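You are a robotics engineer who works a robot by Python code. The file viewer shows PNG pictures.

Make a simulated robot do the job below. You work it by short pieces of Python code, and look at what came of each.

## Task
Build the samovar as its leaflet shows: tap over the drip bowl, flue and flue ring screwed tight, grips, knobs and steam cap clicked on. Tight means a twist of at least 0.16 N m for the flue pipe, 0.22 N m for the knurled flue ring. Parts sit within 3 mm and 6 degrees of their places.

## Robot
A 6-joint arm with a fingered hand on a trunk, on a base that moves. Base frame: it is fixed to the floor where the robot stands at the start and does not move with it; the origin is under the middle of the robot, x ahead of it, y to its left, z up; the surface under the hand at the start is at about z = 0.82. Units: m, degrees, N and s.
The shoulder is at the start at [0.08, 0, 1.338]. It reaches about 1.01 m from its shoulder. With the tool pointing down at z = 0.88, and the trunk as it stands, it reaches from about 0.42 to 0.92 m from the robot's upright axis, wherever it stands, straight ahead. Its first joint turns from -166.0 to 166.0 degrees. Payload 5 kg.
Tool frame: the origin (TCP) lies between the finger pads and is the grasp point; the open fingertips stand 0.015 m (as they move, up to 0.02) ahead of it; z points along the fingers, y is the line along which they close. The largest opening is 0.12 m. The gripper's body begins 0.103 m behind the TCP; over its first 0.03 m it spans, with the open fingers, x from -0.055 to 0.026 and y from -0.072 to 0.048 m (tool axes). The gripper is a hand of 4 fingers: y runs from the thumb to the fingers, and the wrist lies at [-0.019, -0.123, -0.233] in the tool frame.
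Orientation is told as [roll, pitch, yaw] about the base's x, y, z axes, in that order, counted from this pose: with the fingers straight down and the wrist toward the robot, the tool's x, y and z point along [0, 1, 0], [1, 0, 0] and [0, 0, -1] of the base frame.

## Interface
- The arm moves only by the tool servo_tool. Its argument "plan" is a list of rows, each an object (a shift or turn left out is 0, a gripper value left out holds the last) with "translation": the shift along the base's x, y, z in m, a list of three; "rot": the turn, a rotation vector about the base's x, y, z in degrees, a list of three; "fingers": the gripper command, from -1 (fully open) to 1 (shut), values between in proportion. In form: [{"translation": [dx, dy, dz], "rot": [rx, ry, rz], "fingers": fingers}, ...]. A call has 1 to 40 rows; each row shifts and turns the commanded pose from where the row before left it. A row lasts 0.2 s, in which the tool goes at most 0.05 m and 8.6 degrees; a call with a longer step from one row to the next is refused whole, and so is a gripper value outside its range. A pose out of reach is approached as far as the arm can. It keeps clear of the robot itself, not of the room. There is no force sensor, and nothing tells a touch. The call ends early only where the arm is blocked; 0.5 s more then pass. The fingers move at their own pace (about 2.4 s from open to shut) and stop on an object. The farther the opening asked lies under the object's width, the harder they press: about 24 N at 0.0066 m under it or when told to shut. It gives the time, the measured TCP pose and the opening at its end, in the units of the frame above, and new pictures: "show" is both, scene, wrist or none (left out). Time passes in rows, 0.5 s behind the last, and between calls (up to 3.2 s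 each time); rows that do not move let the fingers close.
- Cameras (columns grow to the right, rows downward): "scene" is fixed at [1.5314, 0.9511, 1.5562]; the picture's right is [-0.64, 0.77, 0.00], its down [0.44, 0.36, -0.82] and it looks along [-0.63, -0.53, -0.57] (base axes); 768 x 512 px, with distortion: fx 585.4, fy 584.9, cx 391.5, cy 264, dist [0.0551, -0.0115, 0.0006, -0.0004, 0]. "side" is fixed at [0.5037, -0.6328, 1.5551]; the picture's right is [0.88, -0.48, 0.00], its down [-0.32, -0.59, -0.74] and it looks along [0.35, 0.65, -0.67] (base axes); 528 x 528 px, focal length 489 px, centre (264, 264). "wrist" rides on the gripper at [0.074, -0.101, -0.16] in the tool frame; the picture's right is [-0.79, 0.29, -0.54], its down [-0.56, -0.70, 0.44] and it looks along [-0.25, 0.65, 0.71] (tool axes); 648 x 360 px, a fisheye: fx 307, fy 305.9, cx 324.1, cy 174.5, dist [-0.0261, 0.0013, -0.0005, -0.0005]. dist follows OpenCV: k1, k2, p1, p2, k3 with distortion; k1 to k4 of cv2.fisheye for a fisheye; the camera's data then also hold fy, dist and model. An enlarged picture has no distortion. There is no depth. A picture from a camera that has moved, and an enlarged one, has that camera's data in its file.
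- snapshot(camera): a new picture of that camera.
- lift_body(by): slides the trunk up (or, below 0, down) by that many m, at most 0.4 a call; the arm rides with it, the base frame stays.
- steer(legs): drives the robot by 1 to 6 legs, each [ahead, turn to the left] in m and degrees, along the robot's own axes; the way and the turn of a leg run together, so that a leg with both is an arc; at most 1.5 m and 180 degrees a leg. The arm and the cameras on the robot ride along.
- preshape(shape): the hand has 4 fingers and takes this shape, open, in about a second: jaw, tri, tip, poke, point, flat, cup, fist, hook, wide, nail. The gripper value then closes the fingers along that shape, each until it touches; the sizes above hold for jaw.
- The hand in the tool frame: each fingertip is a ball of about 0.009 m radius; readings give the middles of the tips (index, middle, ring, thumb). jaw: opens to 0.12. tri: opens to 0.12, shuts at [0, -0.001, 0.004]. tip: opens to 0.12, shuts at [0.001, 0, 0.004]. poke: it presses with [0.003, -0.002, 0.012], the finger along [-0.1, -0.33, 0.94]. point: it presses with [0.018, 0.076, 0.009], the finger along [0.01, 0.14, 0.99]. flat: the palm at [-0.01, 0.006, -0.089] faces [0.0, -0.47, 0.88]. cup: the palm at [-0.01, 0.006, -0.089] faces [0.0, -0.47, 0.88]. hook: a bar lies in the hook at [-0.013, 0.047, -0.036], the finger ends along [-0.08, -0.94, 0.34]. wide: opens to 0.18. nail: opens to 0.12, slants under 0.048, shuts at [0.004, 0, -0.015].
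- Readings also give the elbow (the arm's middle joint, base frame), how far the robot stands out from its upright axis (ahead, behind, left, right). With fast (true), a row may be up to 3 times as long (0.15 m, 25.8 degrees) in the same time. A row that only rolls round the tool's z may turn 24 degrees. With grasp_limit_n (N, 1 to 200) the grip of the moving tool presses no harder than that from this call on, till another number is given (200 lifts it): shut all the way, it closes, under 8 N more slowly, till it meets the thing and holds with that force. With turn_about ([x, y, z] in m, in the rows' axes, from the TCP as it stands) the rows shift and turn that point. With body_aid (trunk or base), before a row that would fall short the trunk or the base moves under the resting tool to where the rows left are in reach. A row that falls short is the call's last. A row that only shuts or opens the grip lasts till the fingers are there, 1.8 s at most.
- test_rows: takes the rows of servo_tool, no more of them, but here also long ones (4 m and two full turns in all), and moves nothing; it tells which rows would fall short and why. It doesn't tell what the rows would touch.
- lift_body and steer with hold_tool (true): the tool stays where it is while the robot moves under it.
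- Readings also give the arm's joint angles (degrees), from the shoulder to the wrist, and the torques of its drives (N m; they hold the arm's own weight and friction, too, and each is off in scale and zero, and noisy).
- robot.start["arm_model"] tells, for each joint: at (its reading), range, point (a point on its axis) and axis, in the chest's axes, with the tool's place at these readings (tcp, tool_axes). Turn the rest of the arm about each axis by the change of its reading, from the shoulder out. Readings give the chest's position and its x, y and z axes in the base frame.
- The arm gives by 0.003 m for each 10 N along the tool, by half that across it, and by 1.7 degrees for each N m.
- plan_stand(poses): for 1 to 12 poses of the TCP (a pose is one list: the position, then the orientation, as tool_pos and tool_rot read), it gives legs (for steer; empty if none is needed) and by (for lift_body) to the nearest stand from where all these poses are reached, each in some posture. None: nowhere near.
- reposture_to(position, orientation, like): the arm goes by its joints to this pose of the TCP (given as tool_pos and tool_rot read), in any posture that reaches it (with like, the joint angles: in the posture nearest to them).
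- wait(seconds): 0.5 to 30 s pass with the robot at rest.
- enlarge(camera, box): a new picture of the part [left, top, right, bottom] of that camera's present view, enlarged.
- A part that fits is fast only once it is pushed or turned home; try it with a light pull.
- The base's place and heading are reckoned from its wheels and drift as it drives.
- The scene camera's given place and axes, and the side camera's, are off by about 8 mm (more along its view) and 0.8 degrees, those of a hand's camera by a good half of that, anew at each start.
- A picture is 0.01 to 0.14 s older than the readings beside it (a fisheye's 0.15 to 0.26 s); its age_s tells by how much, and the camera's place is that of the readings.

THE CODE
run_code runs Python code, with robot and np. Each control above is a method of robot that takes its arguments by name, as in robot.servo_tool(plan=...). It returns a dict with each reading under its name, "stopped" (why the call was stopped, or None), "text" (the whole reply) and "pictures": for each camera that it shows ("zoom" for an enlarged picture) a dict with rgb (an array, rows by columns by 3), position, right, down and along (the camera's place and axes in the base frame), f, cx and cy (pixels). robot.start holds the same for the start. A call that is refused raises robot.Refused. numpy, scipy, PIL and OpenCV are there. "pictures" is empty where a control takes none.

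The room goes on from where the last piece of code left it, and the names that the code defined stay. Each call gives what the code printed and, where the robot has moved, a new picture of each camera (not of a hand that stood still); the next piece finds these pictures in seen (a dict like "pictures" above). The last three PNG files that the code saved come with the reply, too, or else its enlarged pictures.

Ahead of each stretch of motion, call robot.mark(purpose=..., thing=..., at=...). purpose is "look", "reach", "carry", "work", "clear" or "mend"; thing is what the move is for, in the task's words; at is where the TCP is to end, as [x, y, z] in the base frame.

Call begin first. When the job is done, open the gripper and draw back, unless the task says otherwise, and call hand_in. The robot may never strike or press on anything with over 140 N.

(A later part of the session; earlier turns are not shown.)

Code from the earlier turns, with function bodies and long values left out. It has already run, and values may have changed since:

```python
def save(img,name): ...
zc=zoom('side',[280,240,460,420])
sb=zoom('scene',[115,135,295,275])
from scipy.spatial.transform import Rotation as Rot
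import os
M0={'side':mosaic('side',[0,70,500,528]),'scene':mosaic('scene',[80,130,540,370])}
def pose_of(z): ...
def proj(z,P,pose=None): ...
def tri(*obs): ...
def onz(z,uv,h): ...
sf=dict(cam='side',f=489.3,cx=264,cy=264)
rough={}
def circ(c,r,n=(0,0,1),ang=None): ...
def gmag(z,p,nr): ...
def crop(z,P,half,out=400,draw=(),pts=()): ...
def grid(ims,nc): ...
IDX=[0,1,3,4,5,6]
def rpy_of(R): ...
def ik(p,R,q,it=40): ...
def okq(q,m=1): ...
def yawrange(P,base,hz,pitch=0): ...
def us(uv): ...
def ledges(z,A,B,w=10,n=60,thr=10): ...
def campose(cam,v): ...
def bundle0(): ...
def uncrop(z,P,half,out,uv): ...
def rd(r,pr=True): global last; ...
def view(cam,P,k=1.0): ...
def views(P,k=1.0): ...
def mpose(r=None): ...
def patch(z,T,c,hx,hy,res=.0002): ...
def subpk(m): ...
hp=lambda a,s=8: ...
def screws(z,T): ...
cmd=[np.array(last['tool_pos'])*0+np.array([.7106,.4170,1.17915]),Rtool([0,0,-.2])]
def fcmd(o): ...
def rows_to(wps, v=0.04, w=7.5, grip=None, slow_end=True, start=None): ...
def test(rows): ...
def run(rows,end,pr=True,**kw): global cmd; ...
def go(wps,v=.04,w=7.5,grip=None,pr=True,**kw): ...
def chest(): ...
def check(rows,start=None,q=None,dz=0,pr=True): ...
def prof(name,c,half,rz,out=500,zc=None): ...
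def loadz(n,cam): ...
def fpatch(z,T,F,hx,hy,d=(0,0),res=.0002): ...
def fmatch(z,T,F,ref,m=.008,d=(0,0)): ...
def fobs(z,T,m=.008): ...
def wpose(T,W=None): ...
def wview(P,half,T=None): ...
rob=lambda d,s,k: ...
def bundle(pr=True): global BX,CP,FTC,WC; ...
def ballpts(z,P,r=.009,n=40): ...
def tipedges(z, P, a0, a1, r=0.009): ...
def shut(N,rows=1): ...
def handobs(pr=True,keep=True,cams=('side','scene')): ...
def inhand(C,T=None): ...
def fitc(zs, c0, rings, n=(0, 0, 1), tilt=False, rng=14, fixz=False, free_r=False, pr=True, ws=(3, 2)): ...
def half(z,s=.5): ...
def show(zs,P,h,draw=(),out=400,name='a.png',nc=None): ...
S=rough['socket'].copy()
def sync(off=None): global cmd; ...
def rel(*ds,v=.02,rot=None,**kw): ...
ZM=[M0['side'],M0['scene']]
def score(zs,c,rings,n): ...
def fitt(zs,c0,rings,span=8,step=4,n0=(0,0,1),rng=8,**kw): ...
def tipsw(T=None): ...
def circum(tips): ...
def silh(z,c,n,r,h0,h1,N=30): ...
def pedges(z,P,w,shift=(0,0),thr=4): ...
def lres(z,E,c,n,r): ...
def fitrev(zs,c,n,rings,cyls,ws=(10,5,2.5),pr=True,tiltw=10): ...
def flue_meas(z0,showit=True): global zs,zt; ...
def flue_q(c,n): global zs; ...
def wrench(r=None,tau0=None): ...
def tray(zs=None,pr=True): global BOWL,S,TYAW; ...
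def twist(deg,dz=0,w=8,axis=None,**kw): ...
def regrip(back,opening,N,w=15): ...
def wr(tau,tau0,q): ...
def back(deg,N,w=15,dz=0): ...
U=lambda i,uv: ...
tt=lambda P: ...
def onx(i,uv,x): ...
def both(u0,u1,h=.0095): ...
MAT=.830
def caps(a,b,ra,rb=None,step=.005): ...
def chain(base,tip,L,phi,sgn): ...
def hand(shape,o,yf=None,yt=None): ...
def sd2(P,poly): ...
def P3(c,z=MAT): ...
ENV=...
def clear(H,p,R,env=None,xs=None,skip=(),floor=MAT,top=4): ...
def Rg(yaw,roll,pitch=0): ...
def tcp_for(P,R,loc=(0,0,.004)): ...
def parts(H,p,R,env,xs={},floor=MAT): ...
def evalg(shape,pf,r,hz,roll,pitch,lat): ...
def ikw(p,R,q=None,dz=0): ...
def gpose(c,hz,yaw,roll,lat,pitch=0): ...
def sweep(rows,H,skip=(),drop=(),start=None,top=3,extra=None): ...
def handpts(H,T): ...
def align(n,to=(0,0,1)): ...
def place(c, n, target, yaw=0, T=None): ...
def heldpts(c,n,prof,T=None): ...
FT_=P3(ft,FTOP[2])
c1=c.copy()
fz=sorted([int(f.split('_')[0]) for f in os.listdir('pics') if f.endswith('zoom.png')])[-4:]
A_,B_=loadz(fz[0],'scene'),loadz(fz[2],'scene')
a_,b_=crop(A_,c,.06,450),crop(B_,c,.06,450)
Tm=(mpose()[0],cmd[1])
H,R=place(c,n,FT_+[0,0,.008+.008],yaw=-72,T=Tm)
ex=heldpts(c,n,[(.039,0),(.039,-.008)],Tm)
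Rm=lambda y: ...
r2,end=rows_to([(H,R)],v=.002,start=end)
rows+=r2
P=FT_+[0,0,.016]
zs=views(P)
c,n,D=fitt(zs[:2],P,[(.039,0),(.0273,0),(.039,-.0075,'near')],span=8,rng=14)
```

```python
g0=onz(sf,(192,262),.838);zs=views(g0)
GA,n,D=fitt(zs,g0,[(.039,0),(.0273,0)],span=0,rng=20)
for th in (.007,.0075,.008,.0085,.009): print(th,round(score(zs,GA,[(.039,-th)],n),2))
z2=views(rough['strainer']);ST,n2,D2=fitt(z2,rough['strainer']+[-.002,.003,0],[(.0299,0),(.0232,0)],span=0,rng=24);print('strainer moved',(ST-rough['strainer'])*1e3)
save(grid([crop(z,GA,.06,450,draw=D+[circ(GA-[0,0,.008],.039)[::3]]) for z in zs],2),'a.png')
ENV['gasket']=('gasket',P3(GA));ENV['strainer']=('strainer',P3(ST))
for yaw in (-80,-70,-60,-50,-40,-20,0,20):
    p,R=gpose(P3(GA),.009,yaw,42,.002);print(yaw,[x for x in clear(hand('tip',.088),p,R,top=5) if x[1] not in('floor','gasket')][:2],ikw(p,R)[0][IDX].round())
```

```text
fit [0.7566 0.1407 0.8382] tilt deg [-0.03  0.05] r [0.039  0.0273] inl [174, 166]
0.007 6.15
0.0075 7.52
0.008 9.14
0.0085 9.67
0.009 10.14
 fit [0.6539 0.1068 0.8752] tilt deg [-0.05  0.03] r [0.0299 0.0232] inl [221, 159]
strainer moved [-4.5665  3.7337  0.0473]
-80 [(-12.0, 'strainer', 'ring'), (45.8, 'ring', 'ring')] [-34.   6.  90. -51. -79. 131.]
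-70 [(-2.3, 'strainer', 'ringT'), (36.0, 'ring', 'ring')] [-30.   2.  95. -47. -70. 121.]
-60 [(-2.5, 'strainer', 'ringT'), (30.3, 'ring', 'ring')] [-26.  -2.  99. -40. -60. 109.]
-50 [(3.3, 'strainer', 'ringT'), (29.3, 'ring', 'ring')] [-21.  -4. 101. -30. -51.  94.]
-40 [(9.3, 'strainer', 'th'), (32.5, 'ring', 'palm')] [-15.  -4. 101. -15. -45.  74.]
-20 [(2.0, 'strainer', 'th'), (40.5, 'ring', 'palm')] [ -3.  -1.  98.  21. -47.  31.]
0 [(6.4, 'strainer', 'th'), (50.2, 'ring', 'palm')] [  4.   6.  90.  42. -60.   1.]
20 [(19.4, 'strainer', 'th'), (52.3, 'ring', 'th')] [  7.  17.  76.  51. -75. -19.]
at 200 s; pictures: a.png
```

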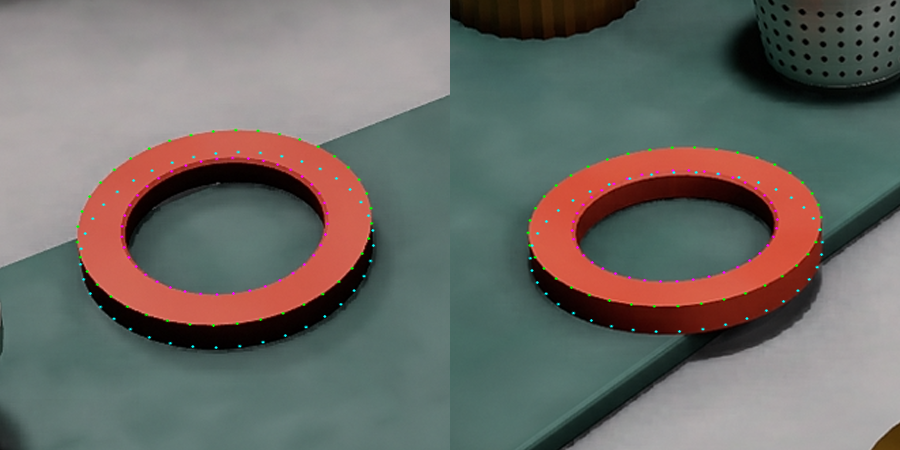

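```python
e1_=onz(M0['side'],(600+400,350+828),.8295);e2_=onz(M0['side'],(600+900,350+634),.8295);print('mat edge',e1_,e2_)
G,R=gpose(P3(GA),.0075,-46,42,.0015,pitch=-2.2);print(clear(hand('tip',.088),G,R,top=5))
robot.mark(purpose='mend',thing='gasket',at=[float(x) for x in G])
p0=cmd[0].copy()
rows,e1=rows_to([(p0+[-.02,-.05,.01],None),(p0+[-.06,-.14,-.06],R),(G+[0.005,.005,.08],R),(G+[0,0,.04],R),(G+[0,0,.02],R)],grip=.088);r2,end=rows_to([(G+[0,0,.013],R)],v=.004,start=e1,grip=.088);rows+=r2
check(rows);sweep(rows,hand('tip',.088));run(rows,end,grasp_limit_n=10);h=handobs()
def tipfit(zs,tw,arcs,rng=8):
    # centres of fingertip balls from their lower outlines; returns picture offsets in mm
    out=[]
    for z in zs:
        for p,(a0,a1) in zip(tw,arcs):
            c,Rr=pose_of(z);nn=(p-c)/np.linalg.norm(p-c);ang=np.linspace(0,2*np.pi,72,endpoint=False);u0=proj(z,p);d=proj(z,circ(p,.009,nn,ang))-u0;rad=np.linalg.norm(d,axis=1).mean()
            a=np.radians(np.linspace(a0,a1,30));nr=np.c_[np.cos(a),np.sin(a)];best=None
            for rr in rad*np.array([1,1.05,1.1]):
                sh=np.stack(np.meshgrid(np.arange(-rng,rng+.1,.5),np.arange(-rng,rng+.1,.5)),-1).reshape(-1,2);g=np.minimum(gmag(z,u0+nr[None]*rr+sh[:,None],nr[None]),40).mean(1)
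                if best is None or g.max()>best[0]: best=(g.max(),sh[g.argmax()]*9/rad,rr/rad*9)
            out.append((np.round(best[1],1).tolist(),round(best[2],1)))
    return out
Th=(h['T'][0]+h['off'],h['T'][1]);tw=tipsw(Th);print(tw[[0,3]],'mid - gasket',(tw[[0,3]].mean(0)-P3(GA))*1e3)
z2=[view('scene',GA+[0,0,.01])];print(tipfit(z2,tw[[0,3]],[(-10,110),(70,190)]));show(z2,GA+[0,0,.01],.065,[ballpts(z2[0],p) for p in tw[[0,3]]],500)
```

```text
mat edge [0.7064 0.1611 0.8295] [0.9193 0.1761 0.8295]
[(-3.2, 'floor', 'thT'), (5.0, 'gasket', 'thT'), (6.1, 'strainer', 'ringT'), (30.6, 'ring', 'ring'), (44.4, 'knobB', 'palm')]
15 rows; qmin [-37.  -4. 100. -34. -92.  78.] qmax [-19.  34. 118. -24. -49.  88.] step 7.0 err 0.0 OK
 sweep [(7.4, 'strainer', 'ringT', 14), (8.7, 'gasket', 'thT', 14), (9.8, 'floor', 'thT', 14)]
t 203.0 pos [0.7537, 0.1353, 0.8524] rot [42.2, -2.1, -46.2] open 0.086 stop None 
 q [-18.8, -4.3, 0.0, 102.4, -26.7, -48.5, 87.4] tau [-0.17, 15.54, 0.59, 9.34, -0.98, 1.29, 0.07] chest [0.1301, 0.0007, 1.4068] 
 tips [[0.0003, 0.0538, 0.0049], [-0.0114, -0.0041, -0.0555], [-0.0323, -0.0086, -0.0652], [0.0, -0.0541, 0.0025]]
 meas-cmd mm [ 0.1 -2.6 -1.1] deg [ 0.21 -0.07 -0.19] 
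 hand seen [('side', 0), ('side', 1)] seen-read mm [-0.8  0.9  0.7] seen-cmd [-0.7 -1.7 -0.4]
[[0.7927 0.0997 0.8516]
 [0.7167 0.1763 0.8492]] mid - gasket [-1.9241 -2.6338 20.4249]
[([1.1, -0.6], np.float64(9.0)), ([0.0, 1.3], np.float64(9.9))]
at 203 s; pictures: scene, wrist, side, a.png
```

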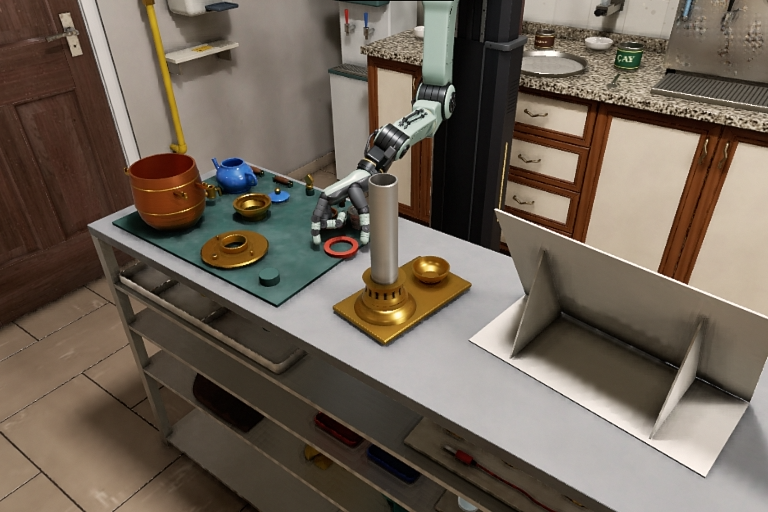

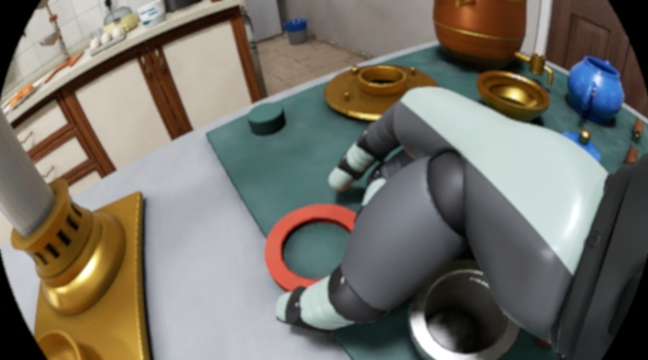

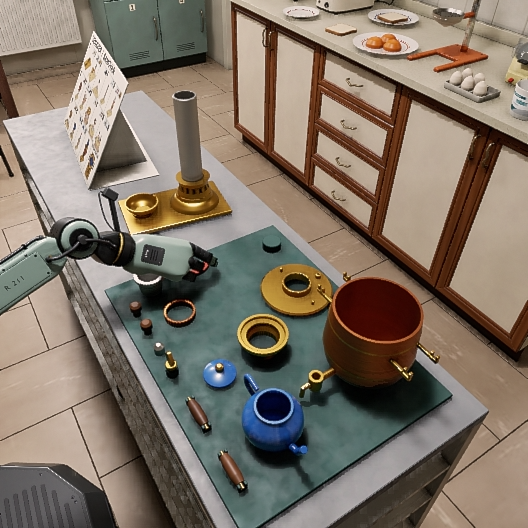

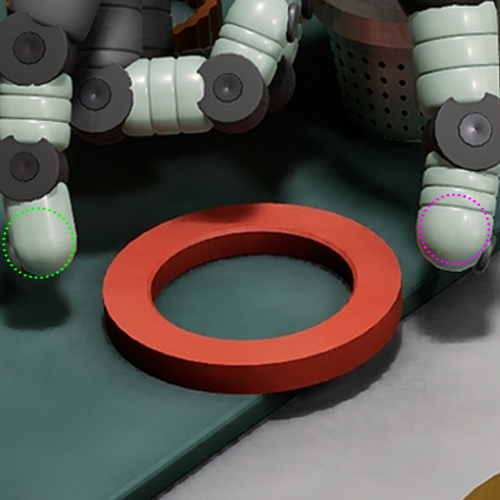

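```python
rel([.0008,.0013,-.008],[0,0,-.0062],v=.005)
for k in range(4):
    o=last['opening'];run([{'fingers':1.0},{},{}],cmd,pr=False,grasp_limit_n=6);print(last['opening'],last['fingertips'],last['joint torques'])
    if last['opening']<.079 and o-last['opening']<.0012: break
h=handobs();Th=(h['T'][0]+h['off'],h['T'][1]);tw=tipsw(Th);print(tw[[0,3]])
z2=[view('scene',GA+[0,0,.005])];c,n,D=fitc(z2,GA,[(.039,0),(.0273,0)],fixz=True,tilt=True);show(z2,GA+[0,0,.005],.065,[ballpts(z2[0],p) for p in tw[[0,3]]],500)
```

```text
t 204.2 pos [0.7544, 0.1384, 0.8407] rot [42.3, -2.2, -46.3] open 0.0863 stop None 
 q [-19.2, -4.2, 0.0, 100.1, -28.3, -46.6, 89.5] tau [-0.97, 12.88, 0.86, 8.0, -0.65, 0.98, -0.02] chest [0.1304, -0.0007, 1.4066] 
 tips [[0.0004, 0.0537, 0.0052], [-0.0114, -0.0041, -0.0555], [-0.0323, -0.0086, -0.0652], [0.0, -0.0541, 0.0025]]
 meas-cmd mm [ 0.  -0.8  1.4] deg [ 0.21 -0.22 -0.29] 
 meas-cmd mm [ 0.4 -1.1  1.7] deg [-0.01 -0.42 -0.29] 
0.0701 [[0.0005, 0.0458, 0.0036], [-0.0109, -0.0041, -0.0682], [-0.0331, -0.0067, -0.0745], [-0.0002, -0.0452, 0.0042]] [-0.7, 11.23, 0.65, 7.05, -0.49, 0.61, -0.12]
 meas-cmd mm [ 0.4 -1.1  1.7] deg [-0.01 -0.42 -0.29] 
0.0701 [[0.0005, 0.0458, 0.0036], [-0.0111, -0.0027, -0.0694], [-0.0325, -0.0054, -0.0778], [-0.0002, -0.0452, 0.0042]] [-0.74, 11.42, 0.75, 7.33, -0.45, 0.57, -0.16]
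 hand seen [('side', 0), ('side', 1)] seen-read mm [-0.9  0.2 -0.2] seen-cmd [-0.5 -0.9  1.6]
[[0.7876 0.1071 0.8405]
 [0.7247 0.1727 0.8356]]
 fit [0.7571 0.1399 0.8382] tilt deg [-0.01 -0.02] r [0.039  0.0273] inl [147]
at 207 s; pictures: scene, wrist, side, a.png
```

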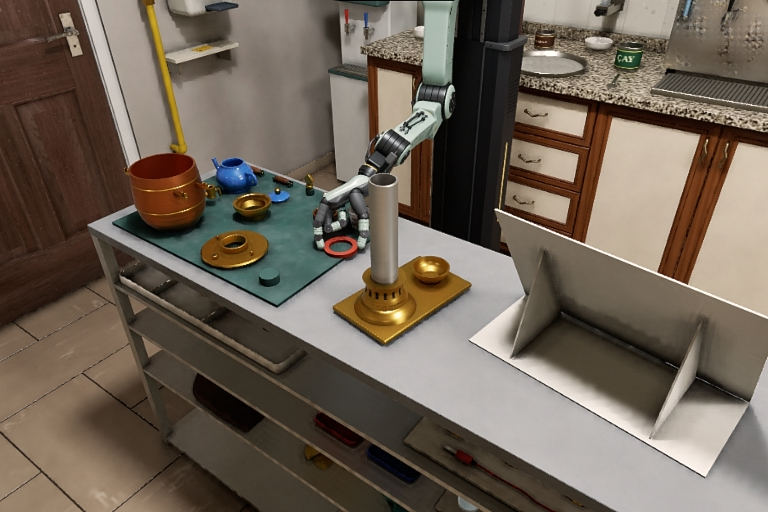

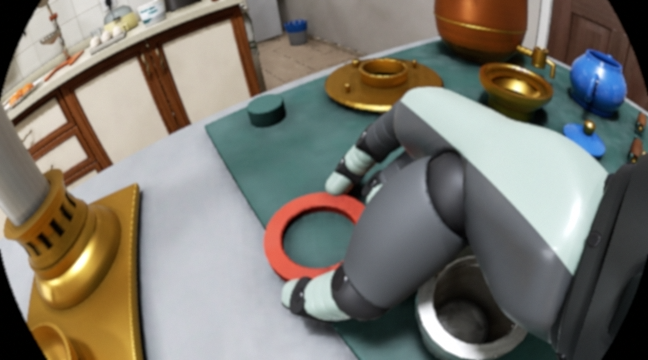

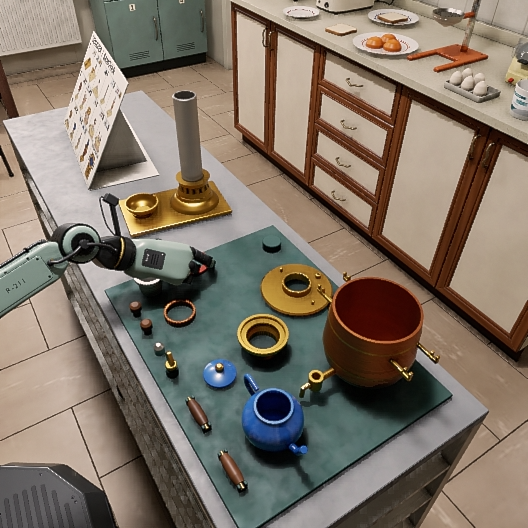

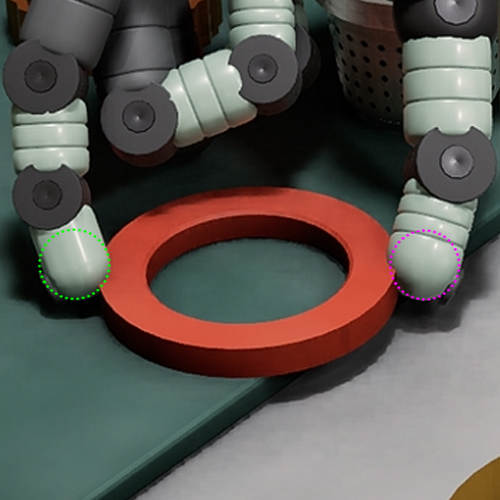

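```python
robot.mark(purpose='carry',thing='gasket',at=[float(S[0]),float(S[1]),.917])
rel([0,0,.008],[.004,.002,.016],v=.004)
h=handobs();Th=(h['T'][0]+h['off'],h['T'][1]);tw=tipsw(Th);print(tw[[0,3]])
P=tw[[0,3]].mean(0)+[.001,.001,0];z2=[view('scene',P),half(wview(P,.05,Th))];c,n,D=fitt(z2,P,[(.039,0),(.0273,0)],span=8,rng=12);print('ball heights over top mm',(tw[[0,3]]-c)@n*1e3)
show(z2,P,.065,D+[ballpts(z2[0],p) for p in tw[[0,3]]],500)
```

```text
t 208.7 pos [0.7572, 0.14, 0.8641] rot [42.2, -2.1, -46.3] open 0.0699 stop None 
 q [-19.1, -3.6, 0.0, 103.5, -26.3, -50.3, 86.8] tau [-0.33, 15.48, 0.88, 9.57, -0.84, 1.13, -0.05] chest [0.1299, 0.0014, 1.4062] 
 tips [[0.0002, 0.0444, 0.0042], [-0.0111, -0.0027, -0.0694], [-0.0325, -0.0054, -0.0778], [-0.0002, -0.0452, 0.0042]]
 meas-cmd mm [-1.2 -1.2  0.8] deg [ 0.21 -0.07 -0.29] 
 hand seen [('side', 0), ('side', 1)] seen-read mm [-0.4 -0.1 -0.4] seen-cmd [-1.6 -1.2  0.4]
[[0.7896 0.1098 0.8623]
 [0.7276 0.1743 0.8588]]
 fit [0.7598 0.1414 0.8604] tilt deg [ 0.6  -0.28] r [0.039  0.0273] inl [157, 70]
ball heights over top mm [ 2.3875 -2.1268]
at 209 s; pictures: scene, wrist, side, a.png
```

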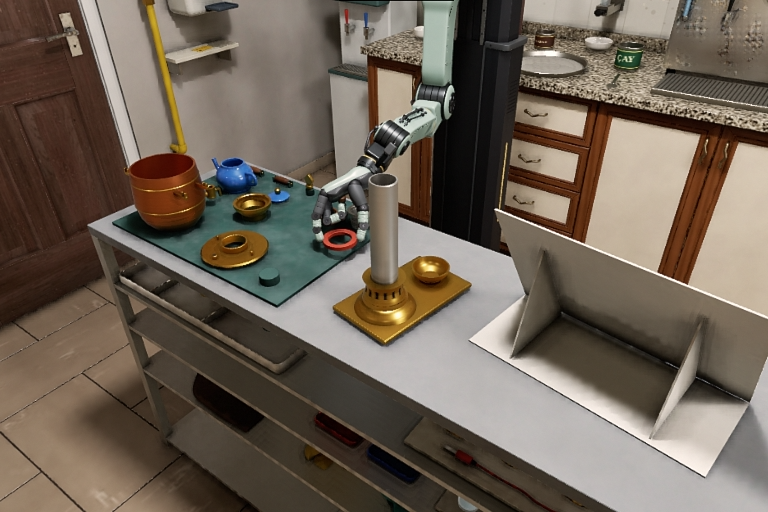

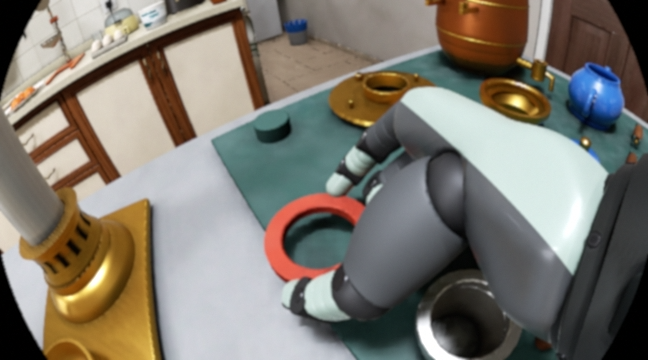

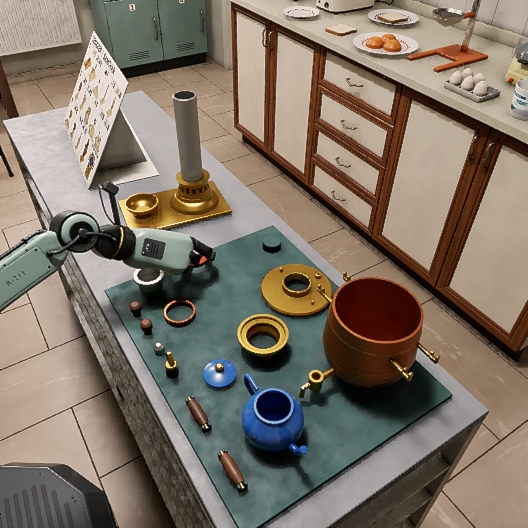

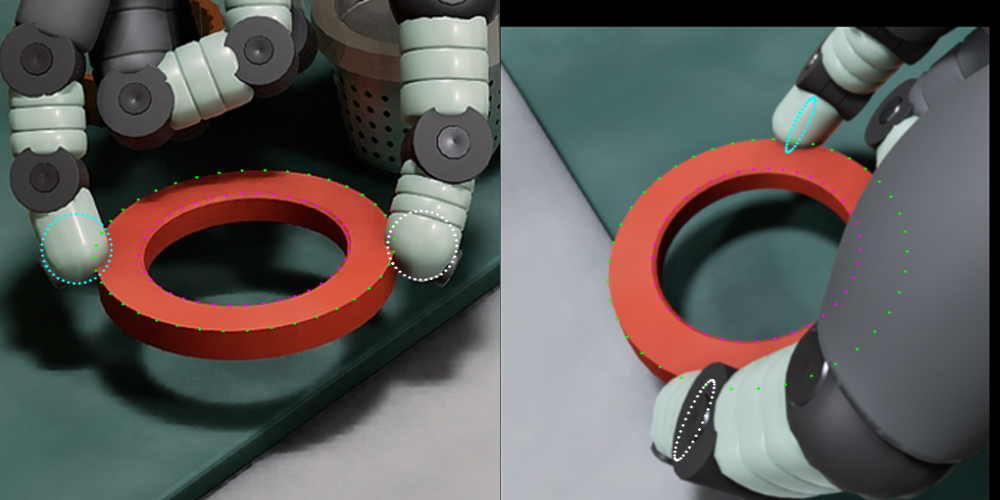

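```python
A_=z2[0];c1=c.copy();rd(robot.wait(seconds=2.5));B_=view('scene',P)
for z in (A_,B_): o=fitc([z],c,[(.039,0),(.0273,0)],n=n,tilt=True,rng=4,fixz=True,ws=(3,2,2))
a_,b_=crop(A_,c,.06,450),crop(B_,c,.06,450)
save(np.hstack([b_,np.clip(128+2*(a_.astype(int)-b_),0,255)]),'a.png')
```

```text
t 211.2 pos [0.7571, 0.1399, 0.8639] rot [42.2, -2.1, -46.3] open 0.0699 stop None 
 q [-19.1, -3.6, 0.0, 103.5, -26.3, -50.2, 86.8] tau [-0.33, 14.99, 0.61, 9.59, -0.88, 1.28, 0.01] chest [0.1299, 0.0014, 1.4062] 
 tips [[0.0002, 0.0444, 0.0042], [-0.0111, -0.0027, -0.0694], [-0.0325, -0.0054, -0.0778], [-0.0002, -0.0452, 0.0042]]
 fit [0.7597 0.1415 0.8604] tilt deg [ 0.67 -0.4 ] r [0.039  0.0273] inl [150]
 fit [0.7599 0.1416 0.8604] tilt deg [ 0.67 -0.41] r [0.039  0.0273] inl [148]
at 211 s; pictures: scene, wrist, side, a.png
```

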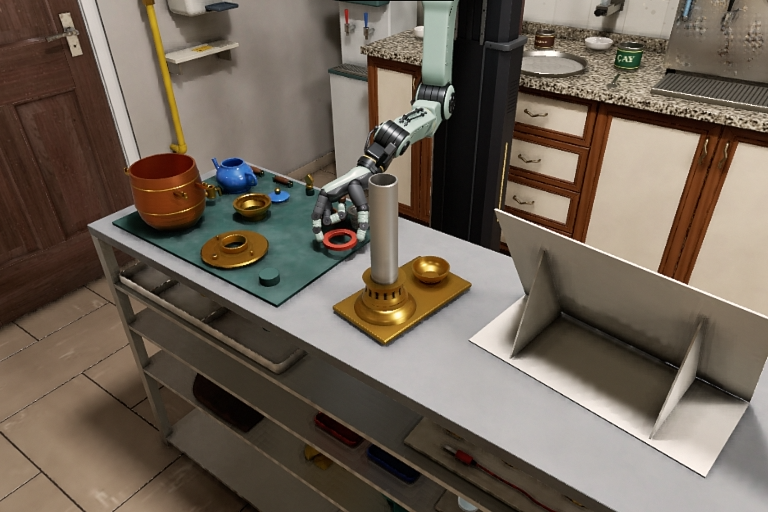

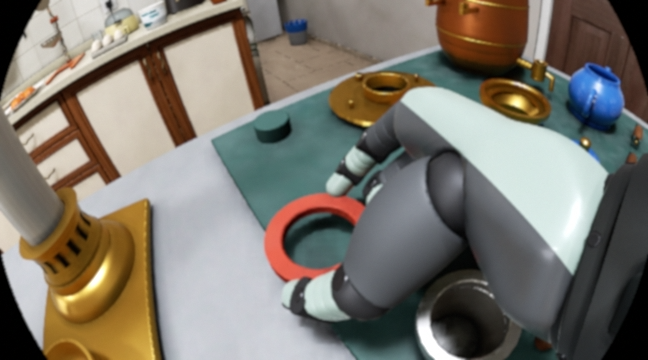

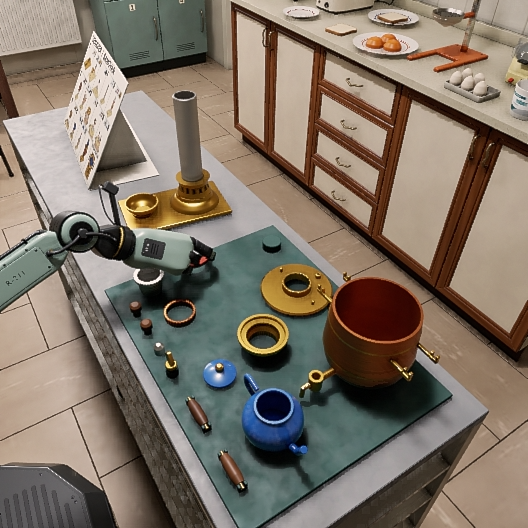

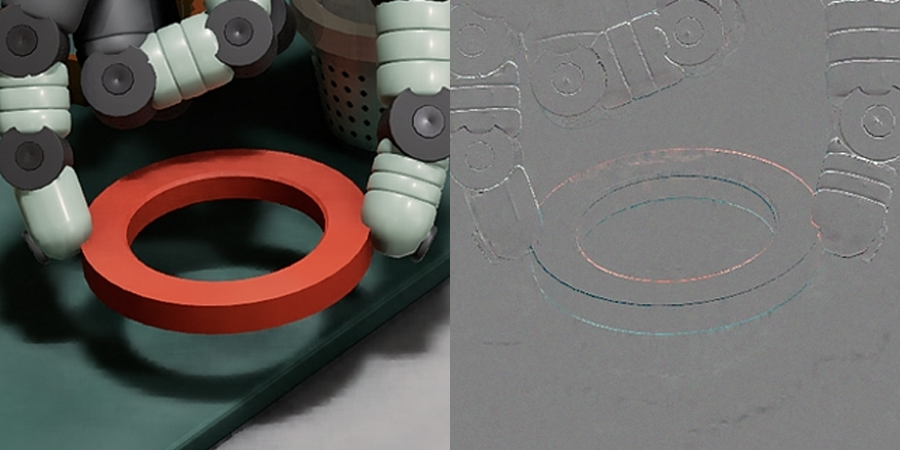

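```python
def smooth_rows(wps,v=.035,w=7.,grip=None,start=None,ramp=4,n=None):
    p0,Ra=start or cmd;P=[p0];Rs=[Ra]
    for p,R in wps: P.append(np.array(p,float));Rs.append(Rs[-1] if R is None else R)
    rv=[Rot.from_matrix(Rs[i+1]@Rs[i].T).as_rotvec() for i in range(len(wps))]
    L=np.array([max(np.linalg.norm(P[i+1]-P[i])/v,np.degrees(np.linalg.norm(rv[i]))/w,1e-6) for i in range(len(wps))]);S_=np.r_[0,np.cumsum(L)]
    n=n or min(40,int(np.ceil(S_[-1]+ramp)));k=np.arange(n)+.5;sm=lambda x:np.clip(x,0,1)**2*(3-2*np.clip(x,0,1))
    wt=np.minimum(.12+.88*sm(k/(ramp*.75)),.03+.97*sm((n-k)/(ramp*1.25)));s=np.cumsum(wt)/wt.sum()*S_[-1];rows=[];pp,RR=p0,Ra
    def at(x):
        i=max(0,min(np.searchsorted(S_,x-1e-9)-1,len(wps)-1));a=min(1,max(0,(x-S_[i])/L[i]));return P[i]+a*(P[i+1]-P[i]),Rot.from_rotvec(rv[i]*a).as_matrix()@Rs[i]
    for x in s:
        hw=min(.6,x,S_[-1]-x);p=np.mean([at(x+d*hw)[0] for d in(-1,-.5,0,.5,1)],0);R=at(x)[1]
        row={'translation':[float(t) for t in p-pp],'rot':[float(t) for t in np.degrees(Rot.from_matrix(R@RR.T).as_rotvec())]}
        if grip is not None: row['fingers']=fcmd(grip)
        rows.append(row);pp,RR=p,R
    return rows,[pp,RR]
H,R=place(c,n,FT_+[0,0,.009+.008],T=(Th[0],cmd[1]))
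ex=heldpts(c,n,[(.039,0),(.039,-.008)],(Th[0],cmd[1]))
rows,end=smooth_rows([(cmd[0]+[.015,.02,.04],None),(H+[-.035,-.12,-.01],R),(H+[-.01,-.045,.018],R),(H+[0,0,.016],R),(H,R)],v=.028,ramp=5)
check(rows);sweep(rows,hand('tip',.07),drop=('gasket',),extra=ex);run(rows,end);h=handobs()
P=FT_+[0,0,.017];zs=views(P);zs.append(half(wview(P,.05)))
c,n,D=fitt(zs[:2],P,[(.039,0),(.0273,0),(.039,-.0087,'near')],span=4,rng=14)
print('bottom offset',(c-n*.0087-FT_)*1e3)
show(zs,P,.06,D,450)
```

```text
21 rows; qmin [-38.  -3.  97. -35. -89.  76.] qmax [-20.  34. 116. -26. -51.  87.] step 4.0 err 0.0 OK
 sweep [(15.3, 'flue', 'held', 20), (17.9, 'strainer', 'ringT', 0), (21.8, 'floor', 'thT', 0)]
t 215.7 pos [0.8516, 0.3528, 1.1295] rot [42.2, -2.6, -46.2] open 0.0694 stop None 
 q [-37.8, 33.8, 0.0, 97.1, -34.7, -85.1, 85.7] tau [0.34, 33.44, 0.96, 8.05, -1.09, 1.28, -0.04] chest [0.13, 0.0015, 1.4062] 
 tips [[0.0003, 0.0444, 0.0049], [-0.0111, -0.0027, -0.0694], [-0.0325, -0.0054, -0.0778], [-0.0007, -0.0455, 0.003]]
 meas-cmd mm [-0.6 -2.3 -0.9] deg [ 0.13  0.18 -0.19] 
 hand seen [('side', 0), ('side', 1)] seen-read mm [-1.   0.2 -0.4] seen-cmd [-1.6 -2.  -1.3]
 fit [0.8535 0.3548 1.1257] tilt deg [ 0.42 -0.23] r [0.039  0.0273 0.039 ] inl [101, 234]
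bottom offset [-1.8376 -1.6769  6.7503]
at 216 s; pictures: scene, wrist, side, a.png
```

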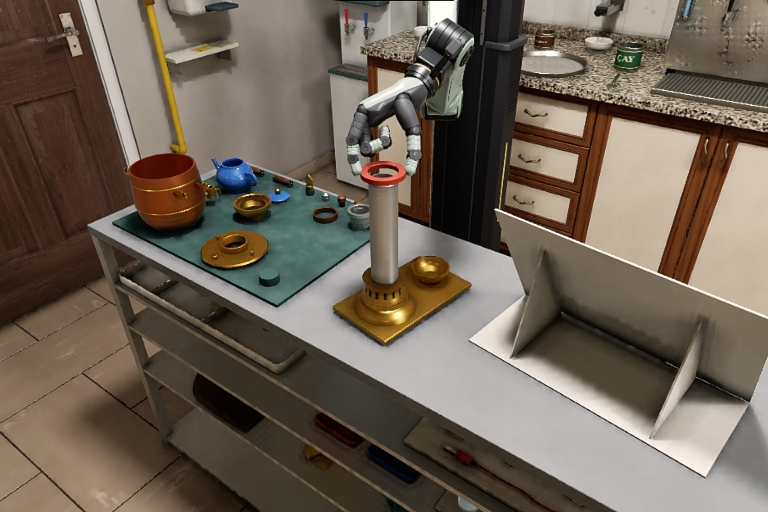

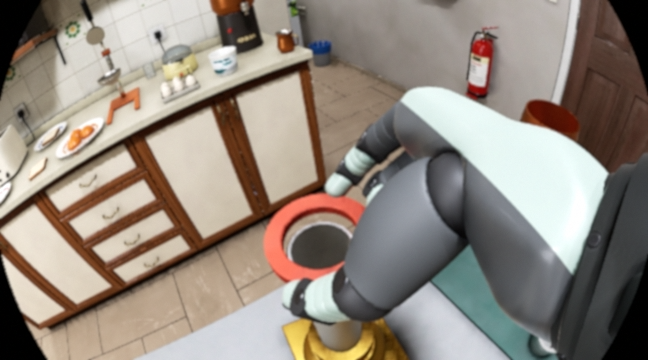

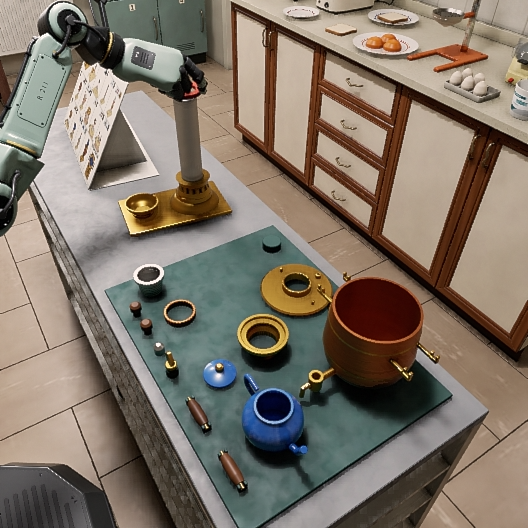

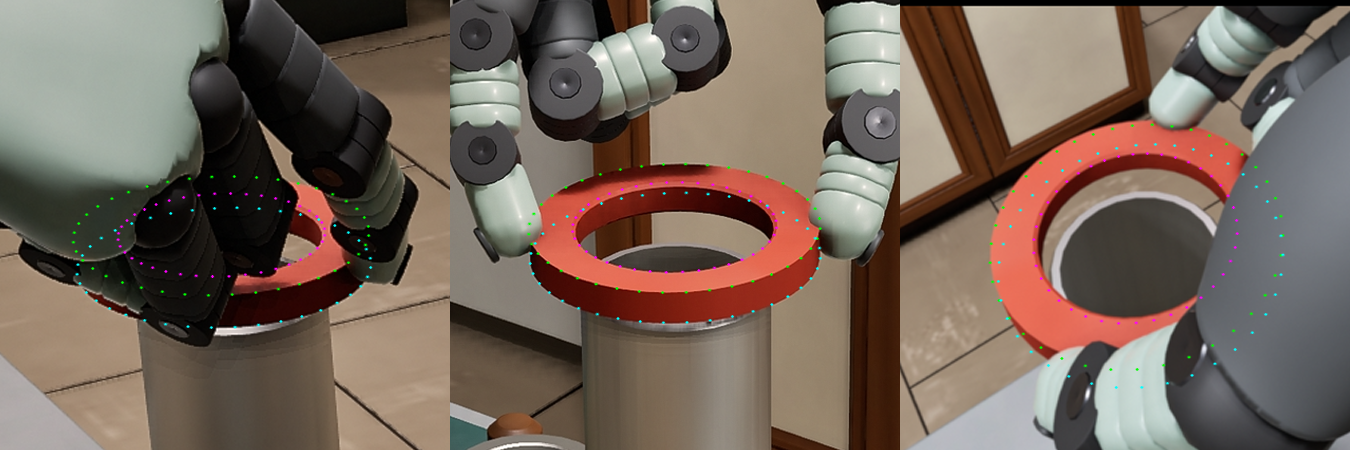

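```python
GR_=[(.039,0),(.0273,0),(.039,-.0087,'near')]
def servo(meas,target,tol=.0006,gain=.7,maxit=3,dz=0):
    # meas() gives the held part's reference point; nudge in the plane until within tol
    c=meas()
    for it in range(maxit):
        d=(np.array(target)-c)*[1,1,0]
        if np.linalg.norm(d)<tol and not (it==0 and dz): break
        rel(d*gain+[0,0,dz if it==0 else 0],v=.002,pr=False);c=meas(d*gain+[0,0,dz if it==0 else 0])
    return c
def m_g(d=None):
    global c,n,zs,D
    if d is not None:
        zs=views(c+d);c,n,D=fitc(zs,c+d,GR_,n=n,tilt=True,rng=10)
    b=c-n*.0087;print('  offset mm',np.round((b-FT_)*1e3,2));return b
servo(m_g,FT_,tol=.0008,dz=-.005,maxit=2)
hh=handobs(keep=False);print(clear(hand('tip',.07),hh['T'][0]+hh['off']-[0,0,.04],hh['T'][1],{'f':ENV['flue']},{}));save(np.zeros((8,8,3)),'a.png')
```

```text
offset mm [-1.84 -1.68  6.75]
 meas-cmd mm [ 0.4 -2.   0.2] deg [ 0.13  0.04 -0.29] 
 fit [0.8553 0.3565 1.1217] tilt deg [ 0.41 -0.26] r [0.039  0.0273 0.039 ] inl [102, 228]
  offset mm [-0.03 -0.02  2.78]
 hand seen [('side', 0), ('side', 1)] seen-read mm [-1.1  0.2 -0.3] seen-cmd [-0.7 -1.7 -0.1]
[(-0.4, 'f', 'mid'), (241.7, 'floor', 'thT')]
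at 217 s; pictures: scene, wrist, side, a.png
```

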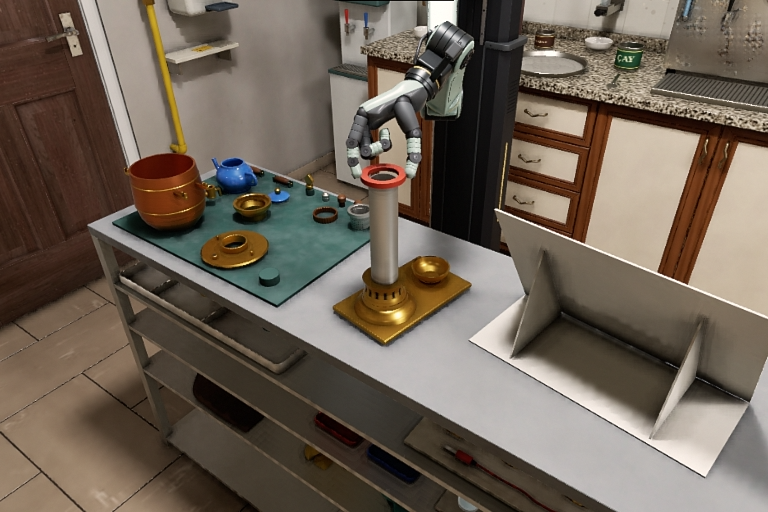

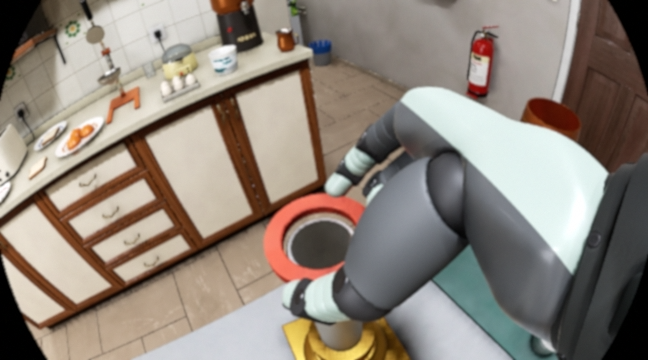

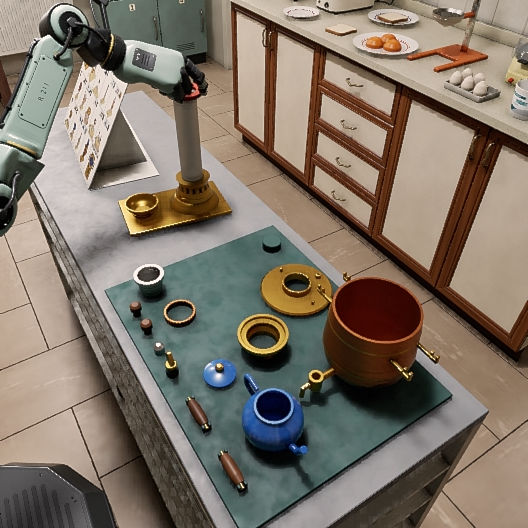

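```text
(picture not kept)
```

```python
ya=cmd[1][:,1];A=Rot.from_rotvec(ya*4,degrees=True).as_matrix();print(rpy_of(A@cmd[1]))
pc=cmd[0]+cmd[1]@np.array([0,0,.004]);Rn=A@cmd[1];pn=pc-Rn@np.array([0,0,.004])
rows,e1=rows_to([(cmd[0]+[0,0,-.013],None)],v=.004);r2,end=rows_to([(pn+[0,0,-.022],Rn),(pn+[0,0,-.05],Rn)],v=.007,w=2,start=e1)
run(rows+r2,end)
P=c+[0,0,-.05];zs=views(P);c,n,D=fitt(zs,P,[(.039,0),(.039,-.0087,'near')],span=4,rng=10);print((c-FT_)*1e3);show(zs,P+[0,0,.01],.06,D,400)
```

```text
[ 46.2393  -2.8165 -46.0105]
t 219.6 pos [0.8532, 0.3556, 1.0748] rot [46.5, -2.6, -46.3] open 0.0694 stop None 
 q [-37.5, 27.9, 0.0, 94.8, -35.2, -74.8, 92.9] tau [-1.29, 30.34, 1.21, 8.67, -1.1, 1.29, -0.01] chest [0.1299, 0.0014, 1.4062] 
 tips [[0.0003, 0.0444, 0.0049], [-0.0111, -0.0027, -0.0694], [-0.0325, -0.0054, -0.0778], [0.0001, -0.0449, 0.0034]]
 meas-cmd mm [-0.1 -0.5 -0.5] deg [ 0.34 -0.04 -0.28] 
 fit [0.8553 0.3569 1.0715] tilt deg [-0.04 -0.36] r [0.039 0.039] inl [52, 106]
[  0.0428   0.3494 -38.696 ]
at 220 s; pictures: scene, wrist, side, a.png
```

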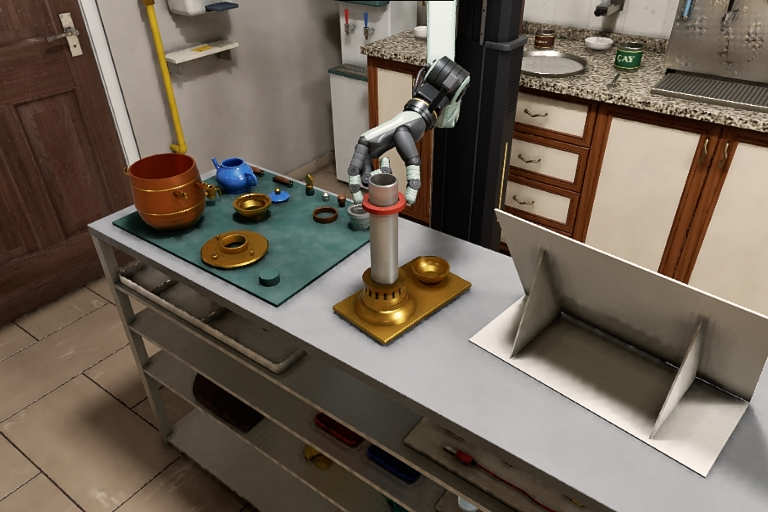

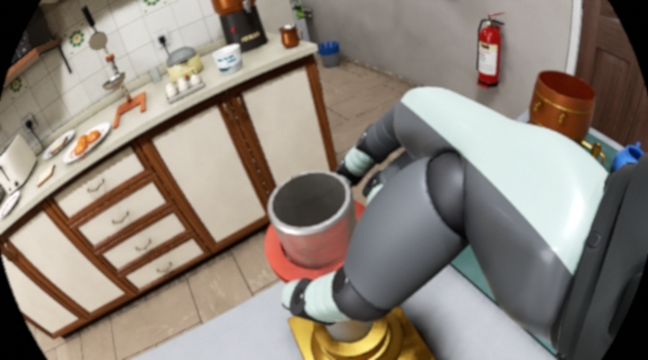

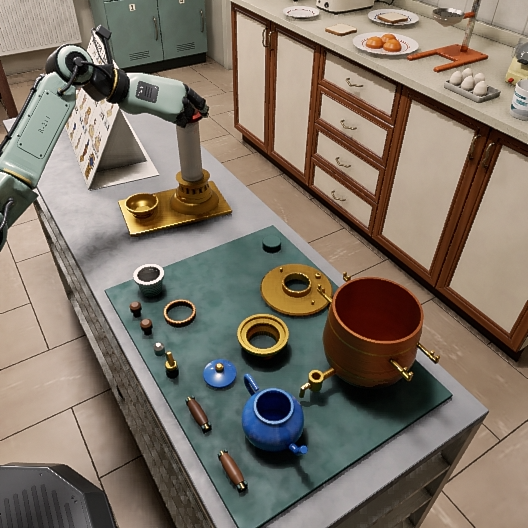

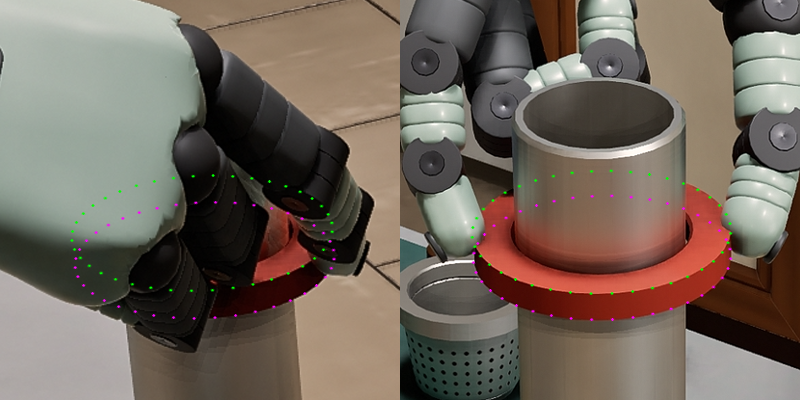

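```python
p0=cmd[0].copy();dz=-(c[2]-.0087-.906-.003)
rows,end=smooth_rows([(p0+[-.0002,-.0003,dz],None)],v=.02,ramp=5)
check(rows);sweep(rows,hand('tip',.07),drop=('gasket',),top=4);run(rows,end)
P=P3(S,.906+.0117);zs=views(P);c,n,D=fitt(zs,P,[(.039,0,'near'),(.039,-.0087,'near')],span=4,rng=10);print((c-P3(S,.9147))*1e3);show(zs,P,.06,D,400)
```

```text
13 rows; qmin [-38.  22.  77. -42. -75.  93.] qmax [-38.  28.  94. -36. -57. 109.] step 2.0 err 0.0 OK
 sweep [(-0.7, 'flue', 'mid', 0), (3.0, 'collar', 'thT', 12), (41.9, 'foot', 'thT', 12), (72.5, 'bowl', 'thT', 12)]
t 222.6 pos [0.853, 0.3552, 0.9206] rot [46.5, -2.6, -46.3] open 0.0691 stop None 
 q [-37.6, 22.2, 0.0, 77.1, -41.9, -56.4, 108.9] tau [-0.36, 29.26, 0.33, 9.3, -1.3, 1.04, -0.11] chest [0.1299, 0.0013, 1.4062] 
 tips [[0.0003, 0.0444, 0.0049], [-0.0111, -0.0027, -0.0694], [-0.0325, -0.0054, -0.0778], [0.0001, -0.0449, 0.0034]]
 meas-cmd mm [-0.1 -0.6 -0.8] deg [ 0.34 -0.04 -0.28] 
 fit [0.855  0.3567 0.9168] tilt deg [2.33 0.65] r [0.039 0.039] inl [29, 91]
[0.2103 0.5033 2.085 ]
at 223 s; pictures: scene, wrist, side, a.png
```

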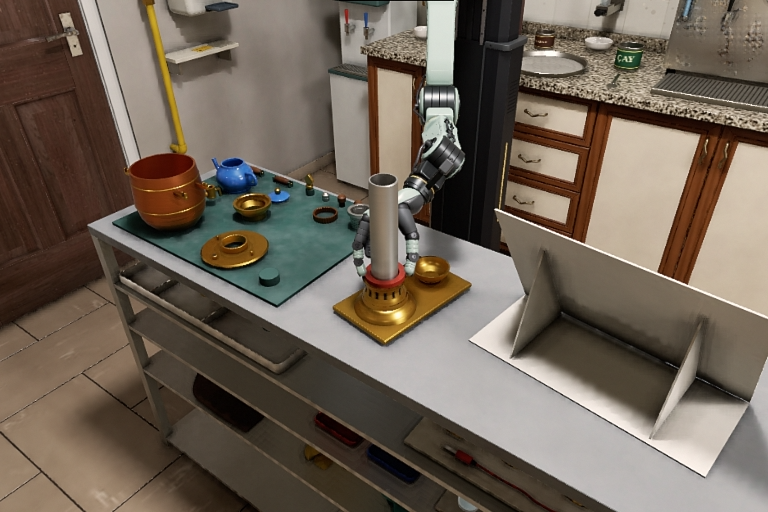

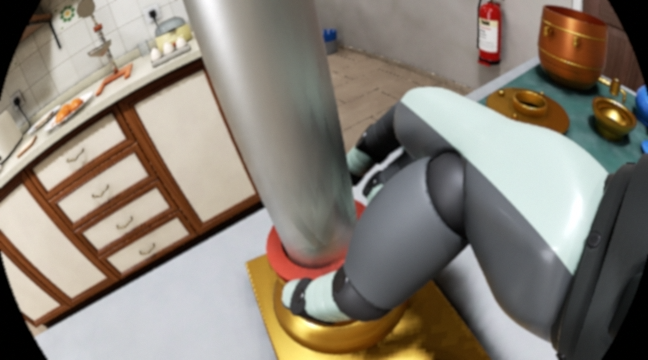

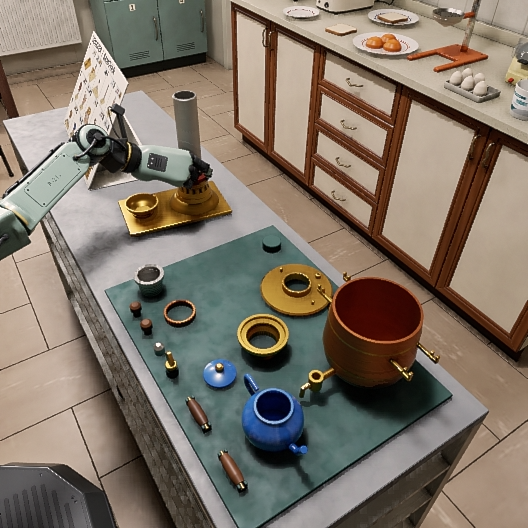

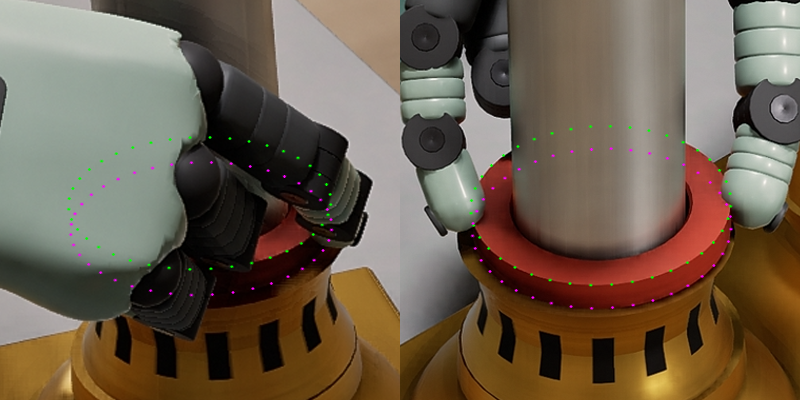

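```python
B0=rough['body'].copy()
b1,_,D1=fitc(ZM,B0-[0,0,.025],[(.0755,0,'near')],rng=10,free_r=True)
b2,_,D2=fitc(ZM,B0-[0,0,.088],[(.077,0,'near')],rng=14,free_r=True)
t0,e=tri((zc,(105,398)),(sb,(400,190)));TAP,_,D3=fitc(ZM,t0,[(.012,0),(.0075,0)],rng=3,free_r=True)
print((b1-B0)*1e3,(b2-B0)*1e3,(TAP-B0)*1e3)
ims=[crop(z,B0-[0,0,.07],.135,750,draw=D1+D2+D3+[circ([B0[0],B0[1],MAT],.04)[::3]]) for z in ZM]
save(grid(ims,2),'a.png')
```

```text
fit [ 0.9249 -0.2515  0.9532] tilt deg [-0. -0.] r [0.0757] inl [50, 47]
 fit [ 0.9249 -0.2516  0.8952] tilt deg [-0. -0.] r [0.0796] inl [56, 41]
 fit [ 0.8134 -0.2589  0.8792] tilt deg [-0. -0.] r [0.012  0.0078] inl [227, 155]
[ -0.1134  -0.0374 -25.9042] [ -0.1064  -0.1827 -83.8746] [-111.5291   -7.5175  -99.8525]
at 223 s; pictures: a.png
```

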